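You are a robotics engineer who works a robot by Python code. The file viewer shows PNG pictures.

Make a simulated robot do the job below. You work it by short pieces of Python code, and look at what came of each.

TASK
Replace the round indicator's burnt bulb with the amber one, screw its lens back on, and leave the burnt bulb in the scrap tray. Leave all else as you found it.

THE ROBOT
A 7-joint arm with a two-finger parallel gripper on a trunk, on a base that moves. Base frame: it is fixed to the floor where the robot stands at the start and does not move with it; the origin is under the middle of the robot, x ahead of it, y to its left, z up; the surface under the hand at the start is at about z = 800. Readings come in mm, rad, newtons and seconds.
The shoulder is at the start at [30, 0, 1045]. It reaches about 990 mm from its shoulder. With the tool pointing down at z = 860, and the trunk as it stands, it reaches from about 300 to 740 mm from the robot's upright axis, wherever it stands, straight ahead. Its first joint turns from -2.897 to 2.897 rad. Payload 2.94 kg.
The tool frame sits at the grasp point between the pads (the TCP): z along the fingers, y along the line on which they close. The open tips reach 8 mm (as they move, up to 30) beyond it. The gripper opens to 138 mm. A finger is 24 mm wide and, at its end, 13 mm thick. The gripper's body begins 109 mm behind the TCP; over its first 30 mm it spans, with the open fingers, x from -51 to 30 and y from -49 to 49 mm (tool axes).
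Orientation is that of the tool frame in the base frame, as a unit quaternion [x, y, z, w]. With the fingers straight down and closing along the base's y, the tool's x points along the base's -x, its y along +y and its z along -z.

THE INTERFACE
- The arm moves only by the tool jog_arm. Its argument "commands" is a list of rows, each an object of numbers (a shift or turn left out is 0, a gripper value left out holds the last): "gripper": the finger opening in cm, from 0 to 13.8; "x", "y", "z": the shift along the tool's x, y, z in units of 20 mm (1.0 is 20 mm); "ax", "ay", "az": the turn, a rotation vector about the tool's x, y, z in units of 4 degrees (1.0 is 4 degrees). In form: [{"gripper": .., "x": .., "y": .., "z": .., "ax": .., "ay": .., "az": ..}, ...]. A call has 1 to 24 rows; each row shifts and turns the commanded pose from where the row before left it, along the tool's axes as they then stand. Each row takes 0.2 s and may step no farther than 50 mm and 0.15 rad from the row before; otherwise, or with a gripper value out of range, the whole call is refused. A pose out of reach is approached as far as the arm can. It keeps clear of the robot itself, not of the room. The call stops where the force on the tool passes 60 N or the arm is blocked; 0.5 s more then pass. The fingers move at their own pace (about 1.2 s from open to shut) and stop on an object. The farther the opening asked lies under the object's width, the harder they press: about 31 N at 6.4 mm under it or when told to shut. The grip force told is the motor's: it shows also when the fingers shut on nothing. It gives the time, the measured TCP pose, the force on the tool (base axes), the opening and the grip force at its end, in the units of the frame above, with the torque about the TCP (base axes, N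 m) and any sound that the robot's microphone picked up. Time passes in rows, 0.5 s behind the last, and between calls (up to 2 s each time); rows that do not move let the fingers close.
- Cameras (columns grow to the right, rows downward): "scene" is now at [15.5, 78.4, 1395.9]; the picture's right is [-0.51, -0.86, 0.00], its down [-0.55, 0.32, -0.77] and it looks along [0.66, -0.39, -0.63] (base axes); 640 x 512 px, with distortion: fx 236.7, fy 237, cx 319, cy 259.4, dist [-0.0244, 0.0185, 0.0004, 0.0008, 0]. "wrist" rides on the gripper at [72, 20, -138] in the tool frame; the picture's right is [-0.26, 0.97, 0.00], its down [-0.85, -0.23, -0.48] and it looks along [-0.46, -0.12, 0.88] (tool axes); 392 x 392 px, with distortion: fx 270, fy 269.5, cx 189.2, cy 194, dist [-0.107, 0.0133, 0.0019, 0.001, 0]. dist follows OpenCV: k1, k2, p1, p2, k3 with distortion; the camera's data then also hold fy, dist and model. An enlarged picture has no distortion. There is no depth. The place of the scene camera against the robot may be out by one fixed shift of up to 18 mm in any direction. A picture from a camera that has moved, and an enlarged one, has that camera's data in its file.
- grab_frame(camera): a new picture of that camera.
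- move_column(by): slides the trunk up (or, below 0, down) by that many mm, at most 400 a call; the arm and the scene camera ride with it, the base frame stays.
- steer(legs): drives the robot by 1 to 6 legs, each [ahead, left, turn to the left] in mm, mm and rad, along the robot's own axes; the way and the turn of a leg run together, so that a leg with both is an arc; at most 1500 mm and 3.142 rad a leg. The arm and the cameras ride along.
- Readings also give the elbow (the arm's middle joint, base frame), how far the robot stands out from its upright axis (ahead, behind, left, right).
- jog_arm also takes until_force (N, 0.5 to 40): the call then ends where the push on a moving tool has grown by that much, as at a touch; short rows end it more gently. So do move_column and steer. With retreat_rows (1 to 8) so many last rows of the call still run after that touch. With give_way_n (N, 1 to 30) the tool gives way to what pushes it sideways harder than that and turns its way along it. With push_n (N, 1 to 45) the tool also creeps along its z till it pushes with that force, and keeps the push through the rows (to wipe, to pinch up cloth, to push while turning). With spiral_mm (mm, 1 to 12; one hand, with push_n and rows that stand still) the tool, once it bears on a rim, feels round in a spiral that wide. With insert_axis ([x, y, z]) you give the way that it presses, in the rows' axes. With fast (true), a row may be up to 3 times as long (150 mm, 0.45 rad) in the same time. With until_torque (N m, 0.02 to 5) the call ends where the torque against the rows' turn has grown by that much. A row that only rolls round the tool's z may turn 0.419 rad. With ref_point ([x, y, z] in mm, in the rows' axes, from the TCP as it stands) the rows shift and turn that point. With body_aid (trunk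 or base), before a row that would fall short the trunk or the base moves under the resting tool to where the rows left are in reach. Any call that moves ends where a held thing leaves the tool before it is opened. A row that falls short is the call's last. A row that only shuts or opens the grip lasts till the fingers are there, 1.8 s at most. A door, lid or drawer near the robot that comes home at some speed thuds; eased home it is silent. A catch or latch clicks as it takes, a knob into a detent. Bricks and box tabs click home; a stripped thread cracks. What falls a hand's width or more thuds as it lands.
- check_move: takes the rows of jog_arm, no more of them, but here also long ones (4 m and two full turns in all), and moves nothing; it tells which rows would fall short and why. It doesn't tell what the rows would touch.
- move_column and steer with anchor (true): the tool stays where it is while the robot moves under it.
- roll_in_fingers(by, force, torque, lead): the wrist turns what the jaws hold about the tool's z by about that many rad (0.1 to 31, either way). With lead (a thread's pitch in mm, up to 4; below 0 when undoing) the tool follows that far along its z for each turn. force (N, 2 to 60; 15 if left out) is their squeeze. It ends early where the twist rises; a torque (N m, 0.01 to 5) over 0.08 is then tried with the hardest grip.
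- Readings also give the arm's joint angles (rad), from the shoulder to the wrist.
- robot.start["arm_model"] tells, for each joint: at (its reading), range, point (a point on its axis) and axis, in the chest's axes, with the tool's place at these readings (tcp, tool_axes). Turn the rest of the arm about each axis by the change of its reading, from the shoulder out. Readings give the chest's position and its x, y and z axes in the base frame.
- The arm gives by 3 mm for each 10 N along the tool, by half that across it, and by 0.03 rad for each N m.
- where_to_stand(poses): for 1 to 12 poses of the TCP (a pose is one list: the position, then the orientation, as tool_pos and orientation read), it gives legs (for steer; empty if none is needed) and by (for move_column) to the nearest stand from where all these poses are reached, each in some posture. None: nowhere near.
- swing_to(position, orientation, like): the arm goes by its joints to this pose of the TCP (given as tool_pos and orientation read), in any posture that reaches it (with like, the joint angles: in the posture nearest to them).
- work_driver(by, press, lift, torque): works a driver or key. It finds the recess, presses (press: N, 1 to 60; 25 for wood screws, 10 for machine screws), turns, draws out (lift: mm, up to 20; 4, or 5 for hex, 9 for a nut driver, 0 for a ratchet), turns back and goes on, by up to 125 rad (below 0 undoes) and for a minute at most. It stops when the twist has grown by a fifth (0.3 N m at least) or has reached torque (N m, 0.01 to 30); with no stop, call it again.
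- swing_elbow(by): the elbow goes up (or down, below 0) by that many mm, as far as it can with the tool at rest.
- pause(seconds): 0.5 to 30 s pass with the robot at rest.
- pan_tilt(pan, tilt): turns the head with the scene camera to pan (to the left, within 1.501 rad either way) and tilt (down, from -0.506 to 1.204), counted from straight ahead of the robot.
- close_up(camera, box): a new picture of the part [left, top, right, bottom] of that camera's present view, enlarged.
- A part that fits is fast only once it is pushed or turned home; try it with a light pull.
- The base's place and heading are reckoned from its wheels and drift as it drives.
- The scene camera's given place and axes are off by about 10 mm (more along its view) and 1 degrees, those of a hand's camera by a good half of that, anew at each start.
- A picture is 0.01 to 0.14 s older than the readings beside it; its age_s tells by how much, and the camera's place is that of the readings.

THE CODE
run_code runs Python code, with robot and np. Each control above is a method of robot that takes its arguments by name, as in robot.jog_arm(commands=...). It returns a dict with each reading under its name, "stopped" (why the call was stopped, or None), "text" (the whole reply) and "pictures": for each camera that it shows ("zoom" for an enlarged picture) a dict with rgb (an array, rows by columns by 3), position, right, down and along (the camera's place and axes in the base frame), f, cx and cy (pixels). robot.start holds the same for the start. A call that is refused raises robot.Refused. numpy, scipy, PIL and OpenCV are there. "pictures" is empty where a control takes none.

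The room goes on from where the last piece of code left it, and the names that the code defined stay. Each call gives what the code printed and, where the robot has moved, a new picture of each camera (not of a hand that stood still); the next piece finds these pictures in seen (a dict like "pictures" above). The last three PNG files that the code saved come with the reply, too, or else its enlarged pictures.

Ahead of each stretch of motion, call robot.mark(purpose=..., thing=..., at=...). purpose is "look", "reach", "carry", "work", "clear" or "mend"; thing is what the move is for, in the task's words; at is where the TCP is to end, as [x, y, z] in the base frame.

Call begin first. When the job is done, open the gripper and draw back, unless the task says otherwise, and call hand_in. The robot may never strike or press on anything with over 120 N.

Request:
begin()

```text
The code runs in /workdir/runs/start0.
t: 0.0
tool_pos: [405.5, -151.9, 1068.5]
orientation: [0.0, 1.0, 0.0, 0.0]
contact_force: [0.2, -1.0, 0.2]
wrist_torque: [0.01, 0.01, 0.06]
finger_gap: 138.4
grasp_force: 0.1
joint angles: [0.361, 0.066, -0.023, 1.775, 0.002, 1.299, -0.384]
elbow: [84.6, -21.4, 1400.2]
trunk travel left (down, up): [-265.0, 189.0]
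robot x, y, heading: [1.5, 1.6, 0.0]
stands out: [456.0, 283.0, 283.0, 283.0]
chest position: [-0.2, -0.4, 1044.4]
chest axes: [[1.0, 0.0, 0.0], [0.0, 1.0, 0.0], [0.0, 0.0, 1.0]]
head pan, tilt: [-0.534, 0.688]
at 0 s; pictures: scene, wrist
```

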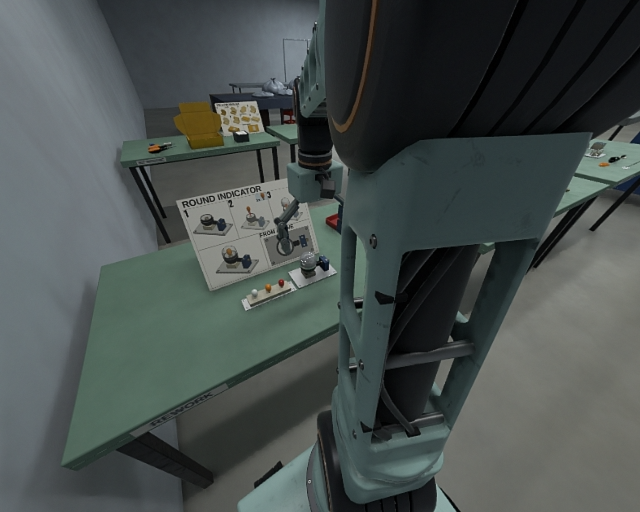

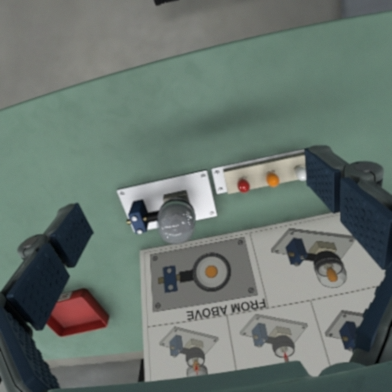

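```python
from PIL import Image
import cv2, json
print({k:(v if k not in('pictures','text') else '') for k,v in robot.start.items()})
def zoom(cam,box,name):
    r=robot.close_up(camera=cam,box=box)
    p=r['pictures']['zoom']
    Image.fromarray(p['rgb']).save(name)
    return p
z1=zoom('scene',[170,165,330,295],'a.png')
z2=zoom('scene',[230,235,345,325],'b.png')
z3=zoom('wrist',[130,210,392,392],'c.png')
print({k:(v if k!='rgb' else v.shape) for k,v in z1.items()})
print({k:(v if k!='rgb' else v.shape) for k,v in robot.start['pictures']['wrist'].items()})
```

```text
{'stopped': None, 'text': '', 't': 0.0, 'tool_pos': [405.5, -151.9, 1068.5], 'orientation': [0.0, 1.0, 0.0, 0.0], 'contact_force': [0.2, -1.0, 0.2], 'wrist_torque': [0.01, 0.01, 0.06], 'finger_gap': 138.4, 'grasp_force': 0.1, 'joint angles': [0.361, 0.066, -0.023, 1.775, 0.002, 1.299, -0.384], 'elbow': [84.6, -21.4, 1400.2], 'trunk travel left (down, up)': [-265.0, 189.0], 'robot x, y, heading': [1.5, 1.6, 0.0], 'stands out': [456.0, 283.0, 283.0, 283.0], 'chest position': [-0.2, -0.4, 1044.4], 'chest axes': [[1.0, 0.0, 0.0], [0.0, 1.0, 0.0], [0.0, 0.0, 1.0]], 'head pan, tilt': [-0.534, 0.688], 'pictures': '', 'arm_model': {'at': [0.36163, 0.06685, -0.02269, 1.77587, 0.00157, 1.29905, -0.38467], 'range': [[-2.86234, 2.86234], [-1.46608, 2.05949], [-2.56563, 2.56563], [0.03491, 2.56563], [-2.86234, 2.86234], [-2.00713, 2.00713], [-3.00197, 3.00197]], 'point': [[30.0, 0.0, -140.0], [30.0, 0.0, 0.0], [36.8, -2.6, 107.8], [84.1, -21.3, 356.9], [192.7, -65.2, 359.8], [405.2, -151.2, 295.9], [405.2, -151.2, 225.9]], 'axis': [[0.0, 0.0, -1.0], [0.3538, 0.9353, 0.0], [0.0625, -0.0236, 0.9978], [0.3749, 0.9271, -0.0015], [0.8929, -0.3615, -0.2685], [0.3753, 0.9269, 0.0], [-0.0001, 0.0, -1.0]], 'slides': [False, False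, False, False, False, False, False], 'tcp': [405.1, -151.2, 23.9], 'tool_axes': [[-1.0, 0.0, 0.0001], [0.0, 1.0, 0.0], [-0.0001, 0.0, -1.0]]}}
{'position': array([  15.5,   78.4, 1395.9]), 'right': array([-0.5098, -0.8603,  0.    ]), 'down': array([-0.5461,  0.3236, -0.7727]), 'along': array([ 0.6648, -0.3939, -0.6348]), 'f': 924.9, 'cx': 592.4, 'cy': 372.0, 'age_s': 0.032, 'rgb': (512, 640, 3)}
{'position': array([ 332.3, -131.8, 1207.4]), 'right': array([ 0.2629,  0.9649, -0.0016]), 'down': array([ 0.849 , -0.2305,  0.4754]), 'along': array([ 0.4583, -0.1264, -0.8797]), 'f': 270.0, 'cx': 189.2, 'cy': 194.0, 'fy': 269.5, 'dist': array([-0.107 ,  0.0133,  0.0019,  0.001 ,  0.    ]), 'model': 'radial', 'age_s': 0.052, 'rgb': (392, 392, 3)}
at 0 s; pictures: a.png, b.png, c.png
```

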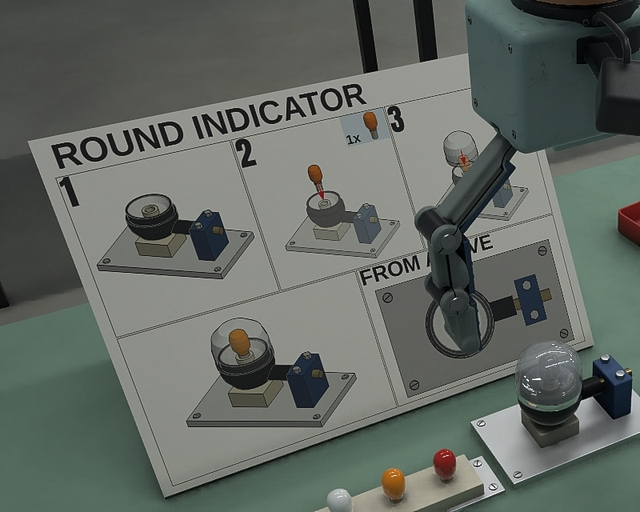

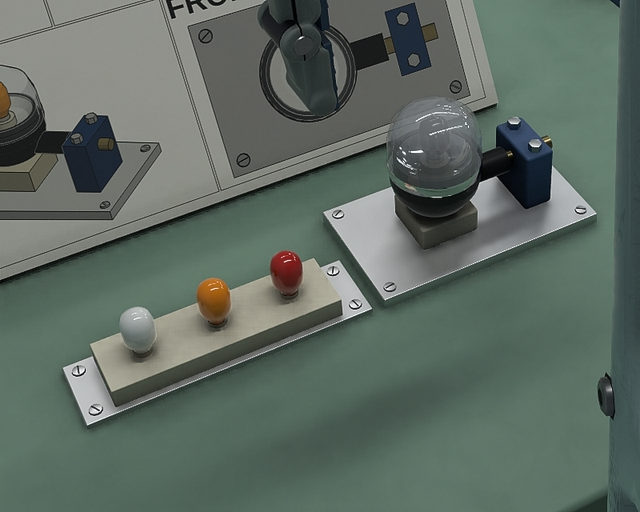

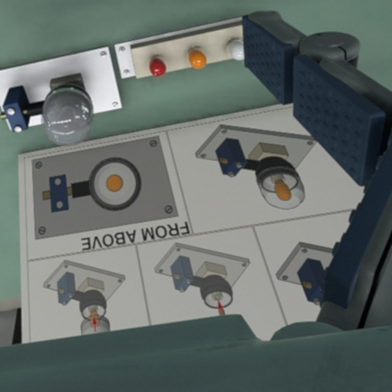

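```python
zs1=zoom('scene',[285,245,335,285],'a.png')
zs2=zoom('scene',[225,185,300,245],'b.png')
zw1=zoom('wrist',[140,180,210,250],'c.png')
for z in (zs1,zs2,zw1): print({k:(v if k!='rgb' else v.shape) for k,v in z.items()})
```

```text
{'position': array([  15.5,   78.4, 1395.9]), 'right': array([-0.5098, -0.8603,  0.    ]), 'down': array([-0.5461,  0.3236, -0.7727]), 'along': array([ 0.6648, -0.3939, -0.6348]), 'f': 3028.2, 'cx': 434.9, 'cy': 184.3, 'age_s': 0.032, 'rgb': (512, 640, 3)}
{'position': array([  15.5,   78.4, 1395.9]), 'right': array([-0.5098, -0.8603,  0.    ]), 'down': array([-0.5461,  0.3236, -0.7727]), 'along': array([ 0.6648, -0.3939, -0.6348]), 'f': 2003.5, 'cx': 801.1, 'cy': 633.3, 'age_s': 0.032, 'rgb': (512, 640, 3)}
{'position': array([ 332.3, -131.8, 1207.4]), 'right': array([ 0.2629,  0.9649, -0.0016]), 'down': array([ 0.849 , -0.2305,  0.4754]), 'along': array([ 0.4583, -0.1264, -0.8797]), 'f': 1498.4, 'cx': 275.7, 'cy': 78.4, 'age_s': 0.052, 'rgb': (392, 392, 3)}
at 0 s; pictures: a.png, b.png, c.png
```

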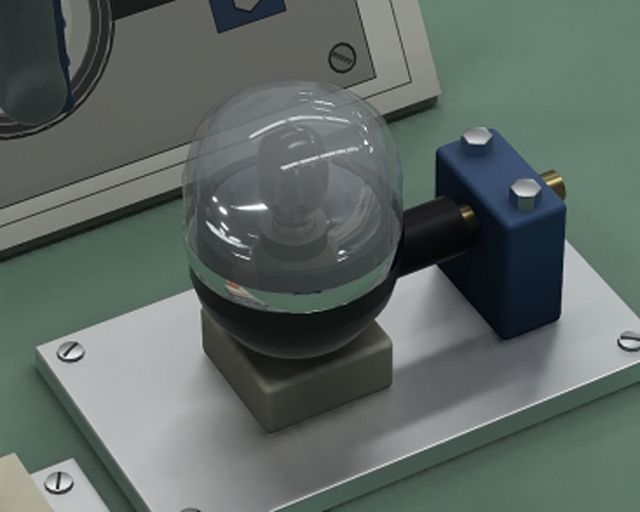

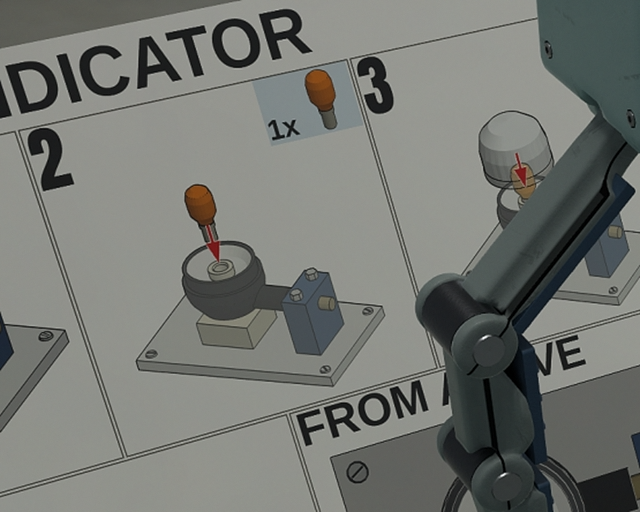

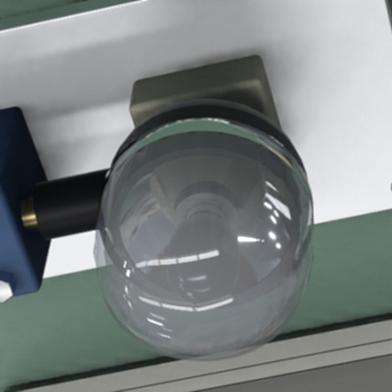

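```python
zs3=zoom('scene',[240,268,300,316],'a.png')
zs4=zoom('scene',[185,203,240,247],'b.png')
zw2=zoom('wrist',[205,130,315,240],'c.png')
for z in (zs3,zs4,zw2): print({k:(v if k!='rgb' else v.shape) for k,v in z.items()})
```

```text
{'position': array([  15.5,   78.4, 1395.9]), 'right': array([-0.5098, -0.8603,  0.    ]), 'down': array([-0.5461,  0.3236, -0.7727]), 'along': array([ 0.6648, -0.3939, -0.6348]), 'f': 2511.2, 'cx': 842.0, 'cy': -90.6, 'age_s': 0.032, 'rgb': (512, 640, 3)}
{'position': array([  15.5,   78.4, 1395.9]), 'right': array([-0.5098, -0.8603,  0.    ]), 'down': array([-0.5461,  0.3236, -0.7727]), 'along': array([ 0.6648, -0.3939, -0.6348]), 'f': 2713.4, 'cx': 1548.9, 'cy': 652.7, 'age_s': 0.032, 'rgb': (512, 640, 3)}
{'position': array([ 332.3, -131.8, 1207.4]), 'right': array([ 0.2629,  0.9649, -0.0016]), 'down': array([ 0.849 , -0.2305,  0.4754]), 'along': array([ 0.4583, -0.1264, -0.8797]), 'f': 929.7, 'cx': -54.5, 'cy': 228.8, 'age_s': 0.052, 'rgb': (392, 392, 3)}
at 0 s; pictures: a.png, b.png, c.png
```

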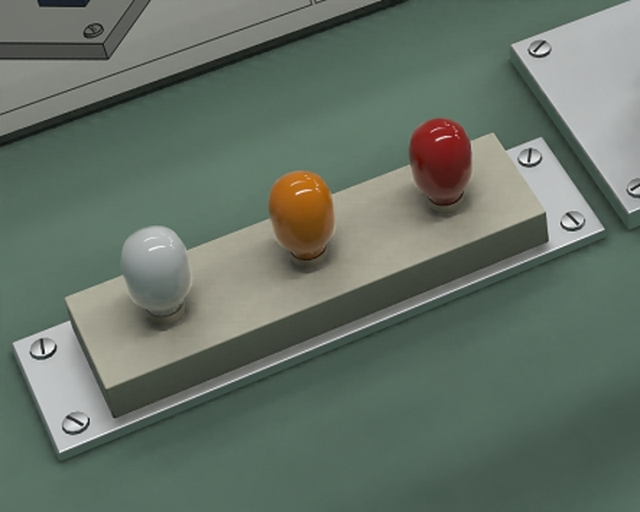

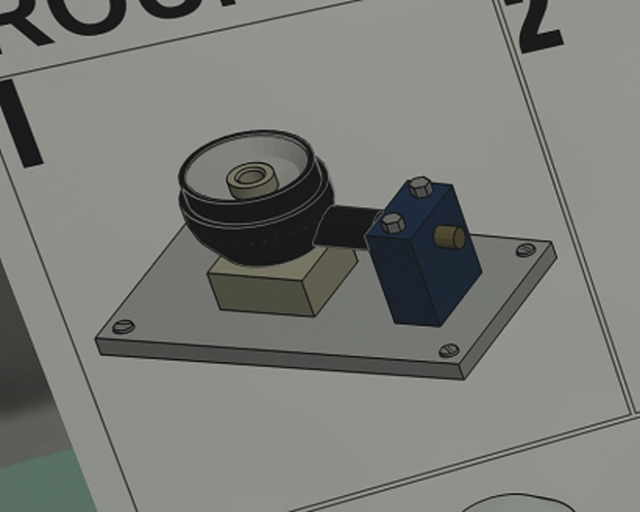

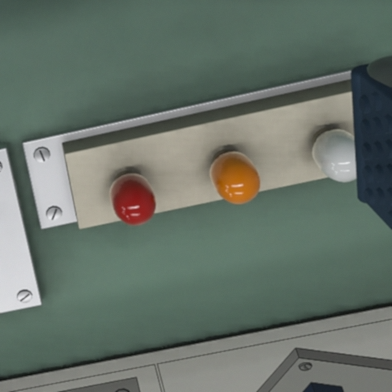

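```python
zs5=zoom('scene',[240,190,275,218],'a.png')
zs6=zoom('scene',[280,245,345,297],'b.png')
zw3=zoom('wrist',[110,145,225,260],'c.png')
for z in (zs5,zs6,zw3): print({k:(v if k!='rgb' else v.shape) for k,v in z.items()})
```

```text
{'position': array([  15.5,   78.4, 1395.9]), 'right': array([-0.5098, -0.8603,  0.    ]), 'down': array([-0.5461,  0.3236, -0.7727]), 'along': array([ 0.6648, -0.3939, -0.6348]), 'f': 3706.6, 'cx': 1287.6, 'cy': 1125.7, 'age_s': 0.032, 'rgb': (512, 640, 3)}
{'position': array([  15.5,   78.4, 1395.9]), 'right': array([-0.5098, -0.8603,  0.    ]), 'down': array([-0.5461,  0.3236, -0.7727]), 'along': array([ 0.6648, -0.3939, -0.6348]), 'f': 2328.2, 'cx': 384.2, 'cy': 141.7, 'age_s': 0.032, 'rgb': (512, 640, 3)}
{'position': array([ 332.3, -131.8, 1207.4]), 'right': array([ 0.2629,  0.9649, -0.0016]), 'down': array([ 0.849 , -0.2305,  0.4754]), 'along': array([ 0.4583, -0.1264, -0.8797]), 'f': 905.2, 'cx': 270.3, 'cy': 167.1, 'age_s': 0.052, 'rgb': (392, 392, 3)}
at 0 s; pictures: a.png, b.png, c.png
```

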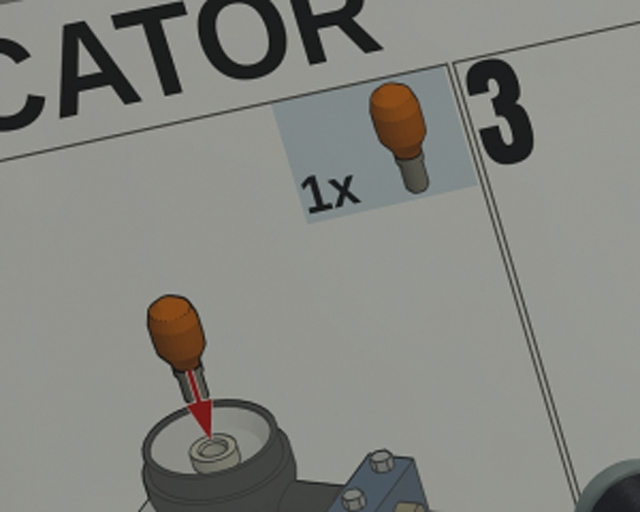

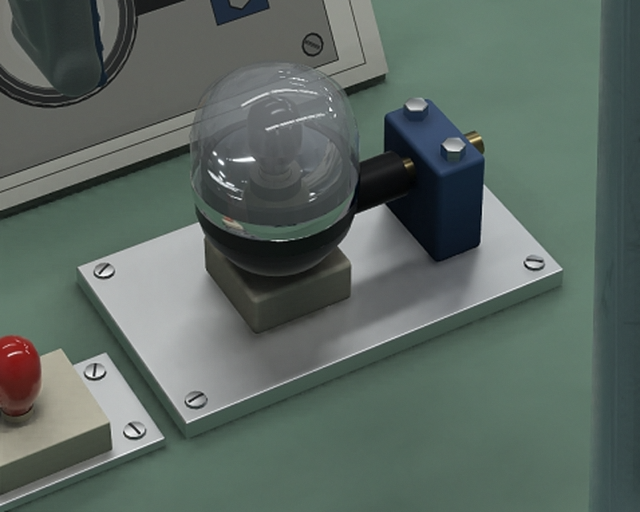

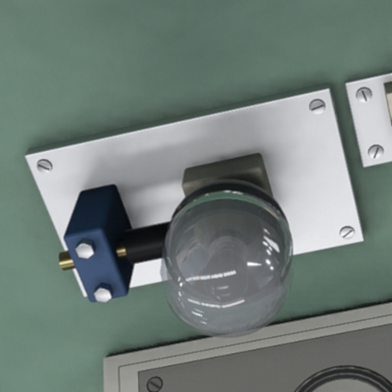

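```python
from scipy.spatial.transform import Rotation as Rot
np.set_printoptions(precision=2,suppress=True,linewidth=160)
def ray(p,u,v):
    if 'dist' in p and p['dist'] is not None:
        K=np.array([[p['f'],0,p['cx']],[0,p.get('fy',p['f']),p['cy']],[0,0,1.]])
        x,y=cv2.undistortPointsIter(np.array([[[u,v]]],float),K,np.array(p['dist']),None,None,(3,100,1e-9))[0,0]
    else:
        x=(u-p['cx'])/p['f'];y=(v-p['cy'])/p['f']
    d=p['along']+x*p['right']+y*p['down']
    return np.array(p['position'],float),d/np.linalg.norm(d)
def tri(*rs):
    A=np.zeros((3,3));b=np.zeros(3)
    for o,d in rs:
        M=np.eye(3)-np.outer(d,d);A+=M;b+=M@o
    X=np.linalg.solve(A,b)
    return X,[round(float(np.linalg.norm(np.cross(X-o,d))),2) for o,d in rs]
def onz(p,u,v,z):
    o,d=ray(p,u,v);return o+d*(z-o[2])/d[2]
pairs={'s_fl':((zs6,104,270),(zw3,347.5,232)),'s_nl':((zs6,195.5,399),(zw3,317.5,106)),'s_nr':((zs6,534,262),(zw3,44,165)),
'bolt_far':((zs6,415.5,104),(zw3,102,295)),'bolt_near':((zs6,453,145),(zw3,85,250)),
'r1':((zs3,530,157),(zw2,54,213)),'r2':((zs3,572,221),(zw2,42,154)),
'amber':((zs3,302,209),(zw2,235,178)),'red':((zs3,441,155),(zw2,133,199)),'dome':((zs1,292,180),(zw1,205,255))}
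for k,(a,b) in pairs.items():
    print(k,*tri(ray(*a),ray(*b)),onz(*a,808),onz(*b,808))
S0=robot.start['pictures']['scene'];W0=robot.start['pictures']['wrist']
for uv in [(48,320),(85,289),(109,322),(60,336)]: print('tray',onz(W0,*uv,820))
for uv in [(140,249),(330,213),(0,110),(200,47),(391,13),(60,360),(140,353)]: print('board/edge',onz(W0,*uv,800))
zt=zoom('wrist',[20,260,140,380],'a.png')
zt2=zoom('scene',[300,190,375,250],'b.png')
Image.fromarray(W0['rgb']).resize((1176,1176),Image.LANCZOS).save('c.png')
```

```text
s_fl [ 575.48 -150.83  841.18] [10.46, 10.46] [ 619.61 -158.13  808.  ] [ 588.06 -160.43  808.  ]
s_nl [ 504.08 -149.13  843.19] [8.95, 8.95] [ 542.64 -157.03  808.  ] [ 513.94 -158.31  808.  ]
s_nr [ 484.88 -266.18  869.17] [6.97, 6.97] [ 541.58 -298.47  808.  ] [ 509.5  -298.33  808.  ]
bolt_far [ 526.75 -246.25  915.16] [8.3, 8.3] [ 645.44 -309.61  808.  ] [ 592.61 -298.19  808.  ]
bolt_near [ 505.47 -246.65  912.87] [7.44, 7.44] [ 615.48 -308.85  808.  ] [ 562.73 -296.67  808.  ]
r1 [ 539.14 -128.96  834.48] [9.67, 9.67] [ 573.06 -132.54  808.  ] [ 545.75 -136.24  808.  ]
r2 [ 508.05 -128.07  835.21] [9.12, 9.12] [ 539.97 -131.8   808.  ] [ 513.83 -135.15  808.  ]
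amber [532.01 -52.78 856.08] [9.32, 9.32] [589.07 -59.32 808.  ] [549.93 -49.53 808.  ]
red [527.19 -95.94 861.52] [9.4, 9.4] [ 588.86 -107.71  808.  ] [548.27 -98.08 808.  ]
dome [ 532.82 -196.32  914.21] [8.6, 8.6] [ 655.29 -249.79  808.  ] [ 597.06 -228.35  808.  ]
tray [ 772.05 -597.15  820.  ]
tray [ 694.94 -457.36  820.  ]
tray [ 808.42 -453.38  820.  ]
tray [ 835.27 -601.02  820.  ]
board/edge [ 636.91 -314.74  800.  ]
board/edge [650.27  48.65 800.  ]
board/edge [ 322.31 -436.34  800.  ]
board/edge [ 328.26 -116.29  800.  ]
board/edge [342.76 151.65 800.  ]
board/edge [ 967.66 -688.83  800.  ]
board/edge [ 976.6  -444.77  800.  ]
at 0 s; pictures: a.png, b.png, c.png
```

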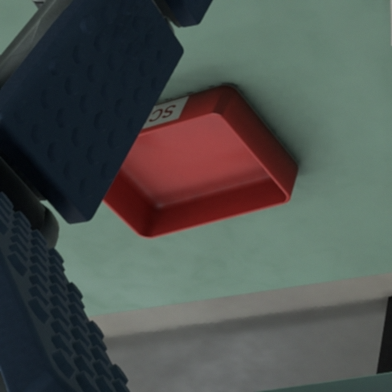

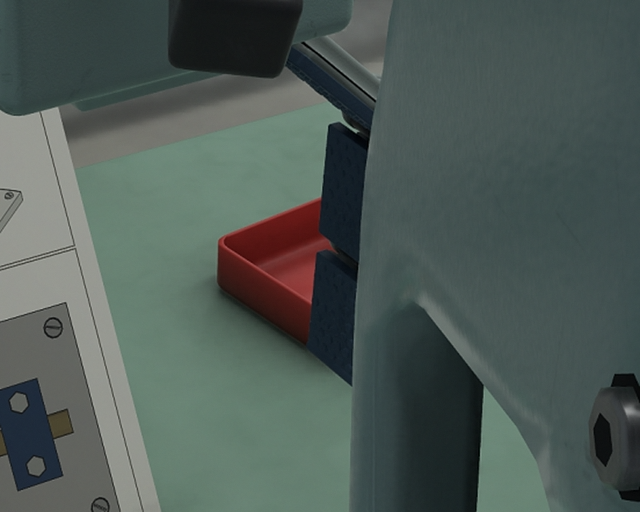

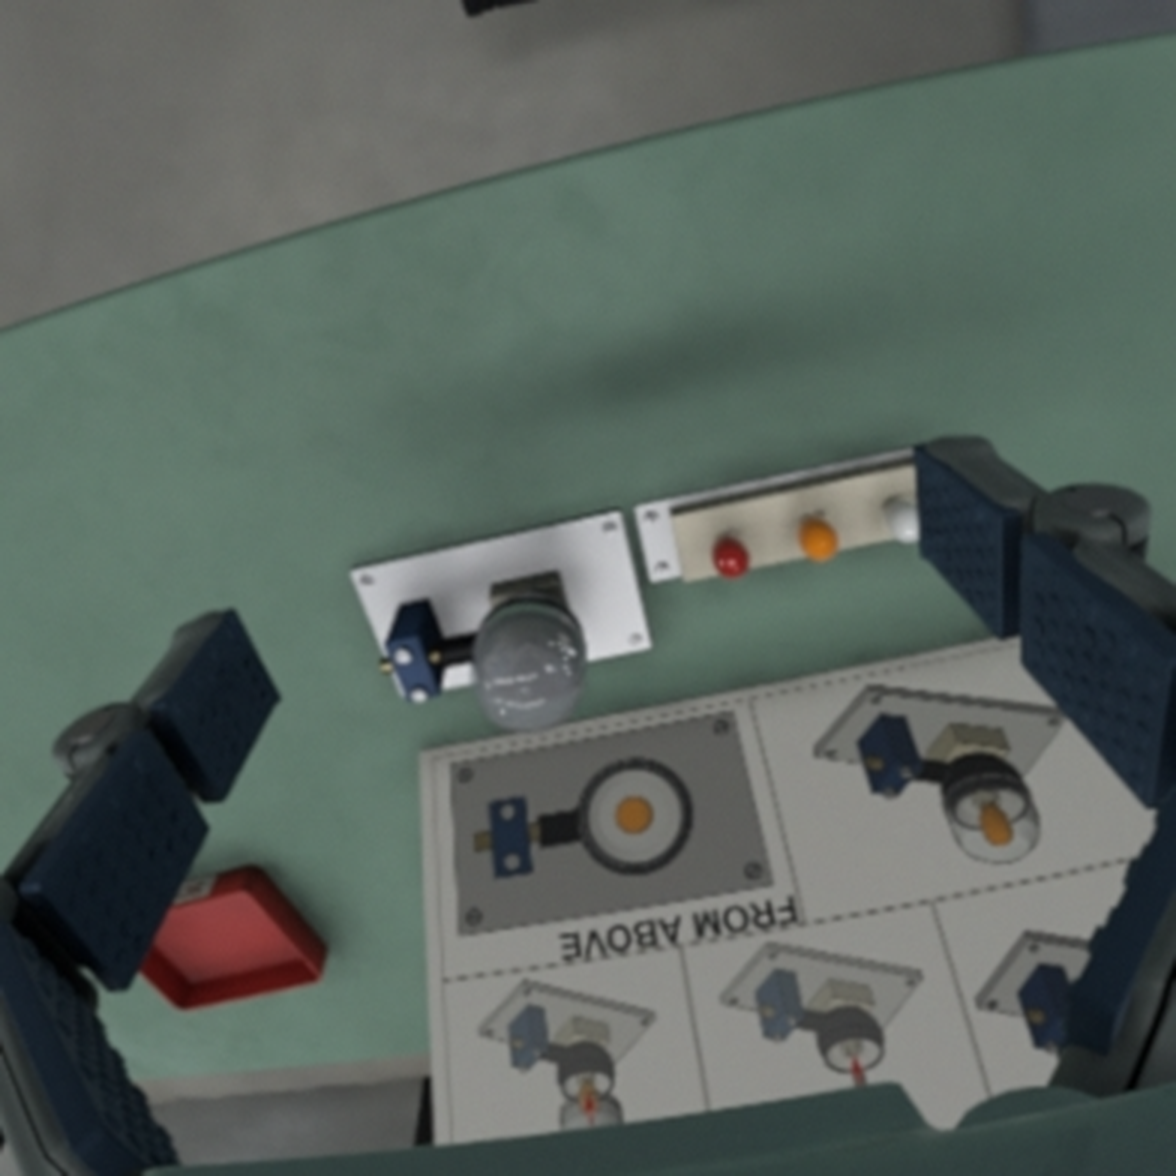

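```python
from scipy.optimize import least_squares
def adj(p,x):
    q=dict(p);R=Rot.from_rotvec(x[3:6]).as_matrix()
    q['position']=np.array(p['position'])+x[:3]
    for k in('right','down','along'): q[k]=R@p[k]
    return q
def proj(p,X):
    d=np.atleast_2d(X)-p['position']
    x=d@p['right']/(d@p['along']);y=d@p['down']/(d@p['along'])
    if 'dist' in p:
        k1,k2,p1,p2,k3=p['dist'];r2=x*x+y*y;s=1+k1*r2+k2*r2*r2
        x,y=x*s+2*p1*x*y+p2*(r2+2*x*x),y*s+p1*(r2+2*y*y)+2*p2*x*y
    return np.squeeze(np.stack([p['cx']+p['f']*x,p['cy']+p.get('fy',p['f'])*y],-1))
def res(x):
    r=[]
    for k,(a,b) in pairs.items():
        if k=='dome':continue
        X,_=tri(ray(adj(a[0],x),*a[1:]),ray(*b))
        w=0.3 if k in('amber','red') else 1
        r+=list(w*(proj(adj(a[0],x),X)-a[1:]))+list(w*(proj(b[0],X)-b[1:]))
        if k.startswith('s_'): r.append((X[2]-808)*3)
    return np.r_[r,x[:3]/15,x[3:]/0.017]
xs=least_squares(res,np.zeros(6)).x;print(xs[:3],np.degrees(xs[3:]))
for k,(a,b) in pairs.items(): print(k,*tri(ray(adj(a[0],xs),*a[1:]),ray(*b)))
print('tray corner',tri(ray(adj(zt2,xs),222,237),ray(zt,288,201)))
print('board corner',tri(ray(adj(zs6,xs),387,75),ray(zw3,104,357)))
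for pos in ([550,-208,880],[545,-50,850],[760,-510,860]):
    print(robot.where_to_stand(poses=[pos+[0,1,0,0]])['text'])
print(robot.where_to_stand(poses=[[550,-208,880,0,1,0,0],[545,-50,850,0,1,0,0],[760,-510,860,0,1,0,0]])['text'])
```

```text
[-6.12  4.01  5.13] [ 0.21  1.2  -1.12]
s_fl [ 588.17 -160.34  808.04] [0.14, 0.14]
s_nl [ 513.92 -158.35  807.96] [0.05, 0.05]
s_nr [ 509.59 -298.13  808.01] [0.22, 0.22]
bolt_far [ 561.89 -278.37  855.28] [0.15, 0.15]
bolt_near [ 535.3  -277.19  855.44] [0.12, 0.12]
r1 [ 548.35 -136.32  803.09] [0.03, 0.03]
r2 [ 516.07 -135.22  803.  ] [0.03, 0.03]
amber [534.26 -55.45 836.79] [0.01, 0.01]
red [ 532.23 -100.59  837.66] [0.01, 0.01]
dome [ 551.86 -212.53  875.36] [0.69, 0.69]
tray corner (array([ 806.83, -455.24,  834.26]), [0.21, 0.21])
board corner (array([ 640.87, -315.96,  798.71]), [0.46, 0.46])
legs: []
by: 0.0
legs: []
by: 0.0
legs: [[300.0, -300.0, 0.0]]
by: -200.0
legs: [[300.0, -300.0, 0.0]]
by: -200.0
at 0 s; pictures: scene, wrist
```

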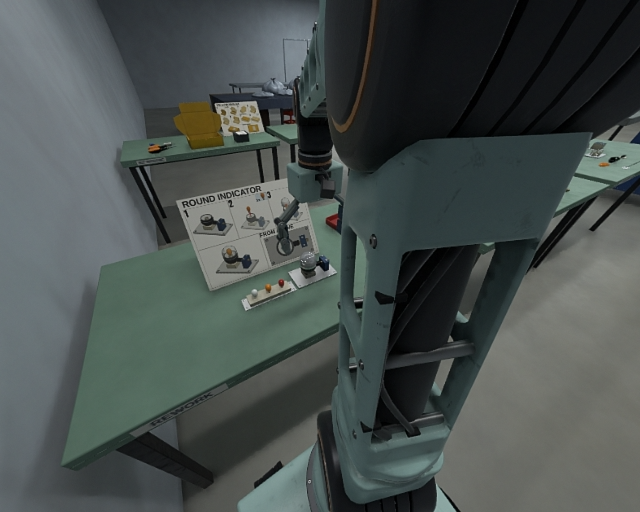

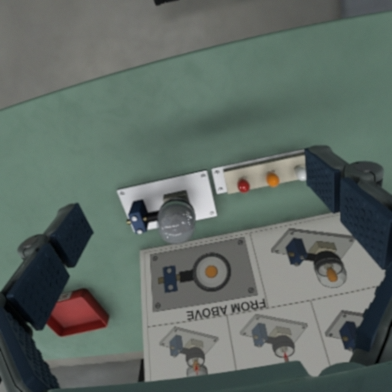

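```python
RD=Rot.from_quat([0,1,0,0])
def Ryaw(deg): return Rot.from_euler('z',deg,degrees=True)*RD
def row(p0,R0,p1,R1,g=None):
    d=R0.inv().apply(np.array(p1,float)-np.array(p0,float))/20
    a=np.degrees((R0.inv()*R1).as_rotvec())/4
    r=dict(x=float(d[0]),y=float(d[1]),z=float(d[2]),ax=float(a[0]),ay=float(a[1]),az=float(a[2]))
    if g is not None:r['gripper']=float(g)/10
    return r
last=robot.start
def cur(): return np.array(last['tool_pos'],float),Rot.from_quat(last['orientation'])
def lean(deg,az,yaw=0):
    ax=np.array([np.sin(np.radians(az)),-np.cos(np.radians(az)),0])
    return Rot.from_rotvec(ax*np.radians(deg))*Ryaw(yaw)
for uv in [(288,201),(218,112),(143,236)]: print(onz(zt,*uv,834))
p0,R0=cur()
for pos in ([730,-495,860],):
  for t in (35,45,55,65):
    r=robot.check_move(commands=[row(p0,R0,pos,lean(t,-35,-35))])
    print(pos,t,lean(t,-35,-35).apply([0,0,1]),r['text'])
S0a=adj(z1,xs)
print(onz(S0a,164,497,800))
for uv in [(28,141),(468,56)]:
    print([onz(S0a,*uv,z) for z in (950,1000,1050)])
print([onz(W0,146,380,z) for z in (900,950,1000)])
```

```text
[ 807.09 -455.66  834.  ]
[ 702.29 -463.07  834.  ]
[ 817.52 -585.71  834.  ]
[730, -495, 860] 35 [ 0.47 -0.33 -0.82] every row is in reach
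[730, -495, 860] 45 [ 0.58 -0.41 -0.71] every row is in reach
[730, -495, 860] 55 [ 0.67 -0.47 -0.57] every row is in reach
[730, -495, 860] 65 [ 0.74 -0.52 -0.42] every row is in reach
[654.98 110.2  800.  ]
[array([1080.19,  111.74,  950.  ]), array([ 961.49,  108.48, 1000.  ]), array([ 842.78,  105.23, 1050.  ])]
[array([1051.64, -384.66,  950.  ]), array([ 936.1 , -332.89, 1000.  ]), array([ 820.56, -281.11, 1050.  ])]
[array([ 926.8 , -395.61,  900.  ]), array([ 830.1, -352.7,  950. ]), array([ 733.4 , -309.79, 1000.  ])]
at 0 s; pictures: scene, wrist
```

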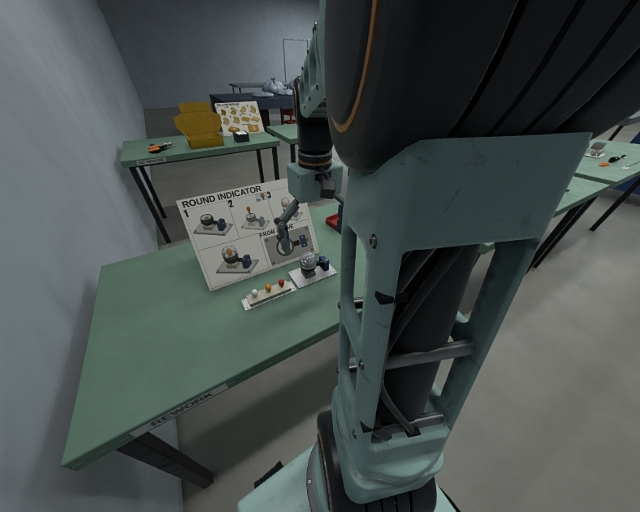

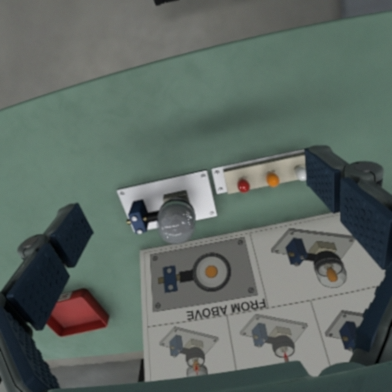

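```python
from scipy.spatial.transform import Slerp
from scipy.special import comb
def bez(P,n=400):
    P=np.array(P,float);k=len(P)-1;t=np.linspace(0,1,n)[:,None]
    return sum(comb(k,i)*t**i*(1-t)**(k-i)*P[i] for i in range(k+1))
def plan(pts,R1=None,g=None,step=30,start=None,n=None,rspan=(0,1),amax=0.12,g0=None):
    p0,R0=start if start else cur()
    R1=R0 if R1 is None else R1
    C=bez([p0]+list(pts));s=np.r_[0,np.cumsum(np.linalg.norm(np.diff(C,axis=0),axis=1))]
    ang=(R0.inv()*R1).magnitude()/(rspan[1]-rspan[0])
    if n is None:n=int(min(24,max(2,np.ceil(1.35*s[-1]/step),np.ceil(1.35*ang/amax))))
    t=np.linspace(0,1,n+1);u=0.35*t+0.65*(3*t*t-2*t**3)
    P=np.stack([np.interp(u*s[-1],s,C[:,i]) for i in range(3)],1)
    Rs=Slerp([0,1],Rot.concatenate([R0,R1]))(np.clip((u-rspan[0])/(rspan[1]-rspan[0]),0,1))
    return [row(P[i],Rs[i],P[i+1],Rs[i+1],g) for i in range(n)]
LOG=[]
def do(r,show=True):
    global last
    last=r;LOG.append(r)
    if show:
        print('\n'.join(l for l in r['text'].split('\n') if not l.startswith(('chest axes','head pan','stands out','trunk travel'))))
    return r
def jog(rows,**k): return do(robot.jog_arm(commands=rows,**k))
VIEWS=[]
def wz(box,name):
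    p=zoom('wrist',box,name);p['tcp']=np.array(last['tool_pos']);p['q']=np.array(last['orientation']);return p
for p in (zw1,zw2,zw3,zt,W0,z3): p['tcp']=np.array(robot.start['tool_pos']);p['q']=np.array(robot.start['orientation'])
robot.mark(purpose='reach',thing="the round indicator's lens",at=[551,-212,885])
r=jog(plan([[520,-200,1050],[550,-212,965]],RD,g=90))
W1=r['pictures']['wrist']
```

```text
t: 2.3
tool_pos: [547.7, -213.3, 964.8]
orientation: [0.0, 1.0, 0.0, -0.001]
contact_force: [0.5, -0.2, 0.1]
wrist_torque: [-0.02, -0.01, 0.0]
finger_gap: 90.1
grasp_force: 0.0
joint angles: [0.372, 0.567, -0.028, 1.372, 0.016, 1.204, -0.401]
elbow: [235.9, -81.7, 1328.4]
joints allow a turn about the tool's z of: [4.014, -3.142]
robot x, y, heading: [1.5, 1.6, 0.0]
chest position: [-0.3, -0.4, 1044.4]
Traceback (most recent call last):
  File "code8", line 31, in <module>
    W1=r['pictures']['wrist']
       ~~~~~~~~~~~~~^^^^^^^^^
KeyError: 'wrist'
at 2 s; pictures: scene, wrist
```

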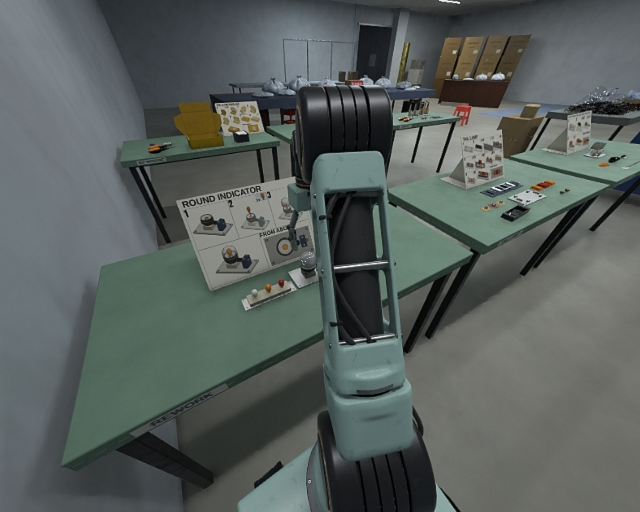

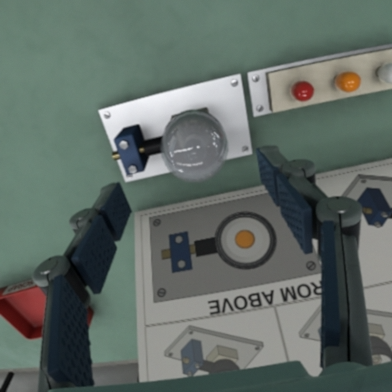

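```python
def grab(cam='wrist'):
    p=robot.grab_frame(camera=cam)['pictures'][cam];p['tcp']=np.array(last['tool_pos']);p['q']=np.array(last['orientation']);return p
W1=grab()
def up(p,name,k=2):
    Image.fromarray(p['rgb']).resize((p['rgb'].shape[1]*k,p['rgb'].shape[0]*k),Image.BICUBIC).save(name)
def wz(box,name=None,k=2):
    p=robot.close_up(camera='wrist',box=[float(b) for b in box])['pictures']['zoom'];p['tcp']=np.array(last['tool_pos']);p['q']=np.array(last['orientation'])
    if name: up(p,name,k)
    return p
b1=wz([95,50,260,215],'a.png');b2=wz([155,105,235,185],'b.png');b3=wz([242,15,392,165],'c.png')
for z in (W1,b1,b2,b3): print({k:(v if k!='rgb' else v.shape) for k,v in z.items()})
```

```text
{'position': array([ 476.7, -193.7, 1103.5]), 'right': array([0.26, 0.97, 0.  ]), 'down': array([ 0.85, -0.23,  0.47]), 'along': array([ 0.46, -0.12, -0.88]), 'f': 270.0, 'cx': 189.2, 'cy': 194.0, 'fy': 269.5, 'dist': array([-0.11,  0.01,  0.  ,  0.  ,  0.  ]), 'model': 'radial', 'age_s': 0.05, 'rgb': (392, 392, 3), 'tcp': array([ 547.7, -213.3,  964.8]), 'q': array([ 0.,  1.,  0., -0.])}
{'position': array([ 476.7, -193.7, 1103.5]), 'right': array([0.26, 0.97, 0.  ]), 'down': array([ 0.85, -0.23,  0.47]), 'along': array([ 0.46, -0.12, -0.88]), 'f': 611.4, 'cx': 224.7, 'cy': 343.8, 'age_s': 0.05, 'rgb': (392, 392, 3), 'tcp': array([ 547.7, -213.3,  964.8]), 'q': array([ 0.,  1.,  0., -0.])}
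{'position': array([ 476.7, -193.7, 1103.5]), 'right': array([0.26, 0.97, 0.  ]), 'down': array([ 0.85, -0.23,  0.47]), 'along': array([ 0.46, -0.12, -0.88]), 'f': 1297.0, 'cx': 167.7, 'cy': 435.4, 'age_s': 0.05, 'rgb': (392, 392, 3), 'tcp': array([ 547.7, -213.3,  964.8]), 'q': array([ 0.,  1.,  0., -0.])}
{'position': array([ 476.7, -193.7, 1103.5]), 'right': array([0.26, 0.97, 0.  ]), 'down': array([ 0.85, -0.23,  0.47]), 'along': array([ 0.46, -0.12, -0.88]), 'f': 600.7, 'cx': -118.3, 'cy': 455.3, 'age_s': 0.05, 'rgb': (392, 392, 3), 'tcp': array([ 547.7, -213.3,  964.8]), 'q': array([ 0.,  1.,  0., -0.])}
at 2 s; pictures: a.png, b.png, c.png
```

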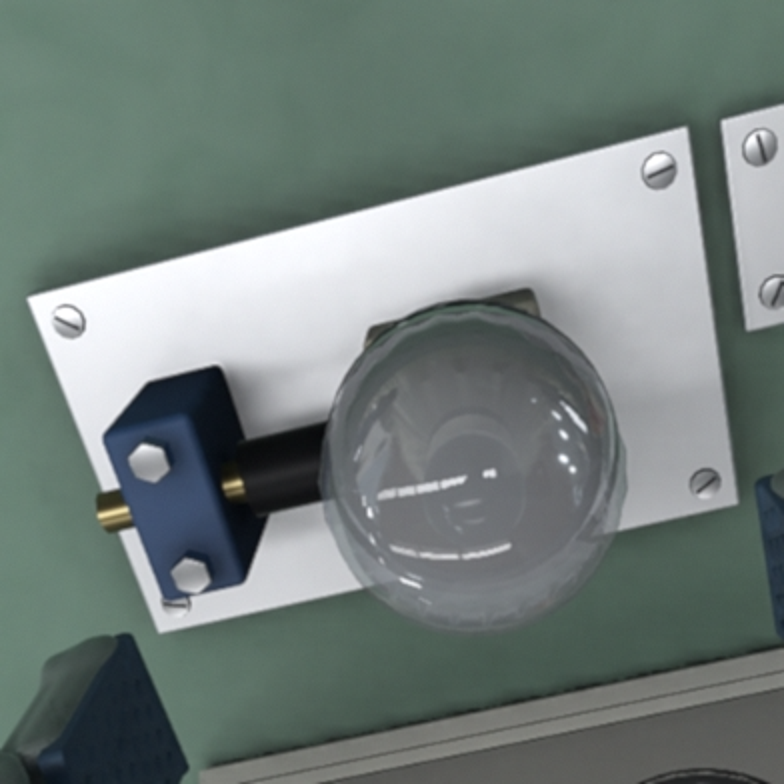

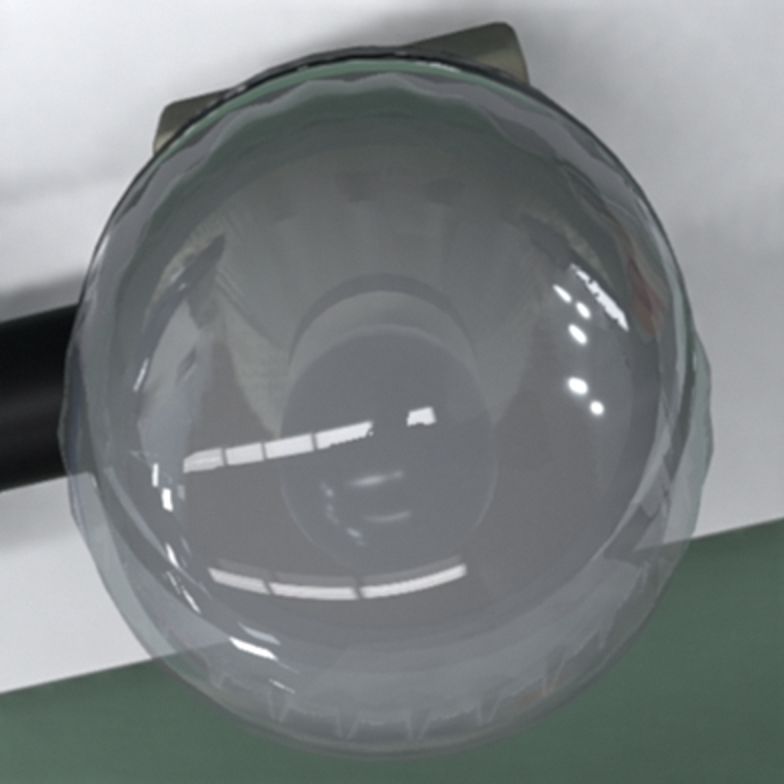

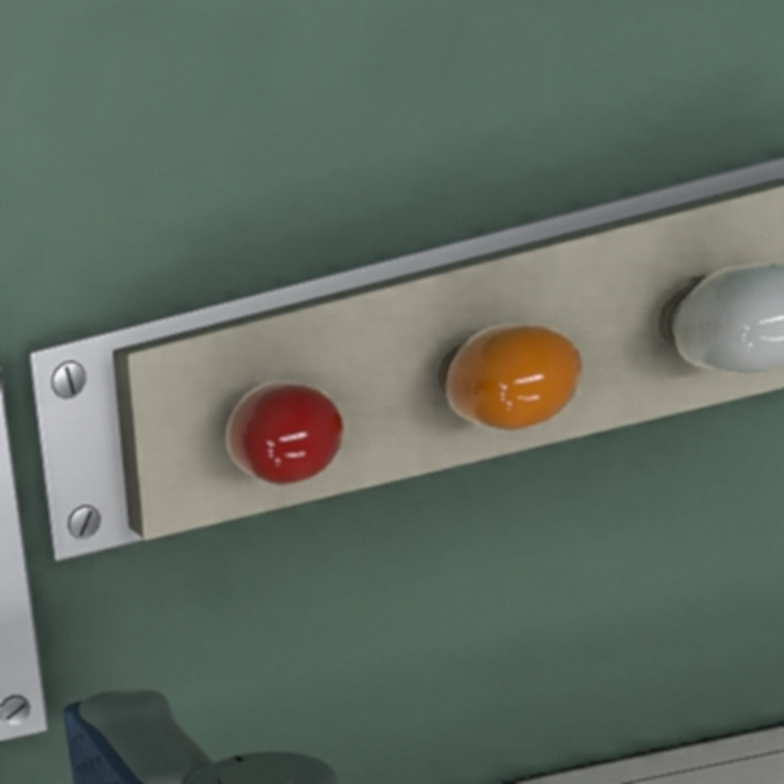

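```python
f1L=wz([75,170,155,250],'a.png');f1R=wz([240,135,320,215],'b.png')
up(W1,'c.png',3)
```

```text
at 2 s; pictures: a.png, b.png, c.png
```

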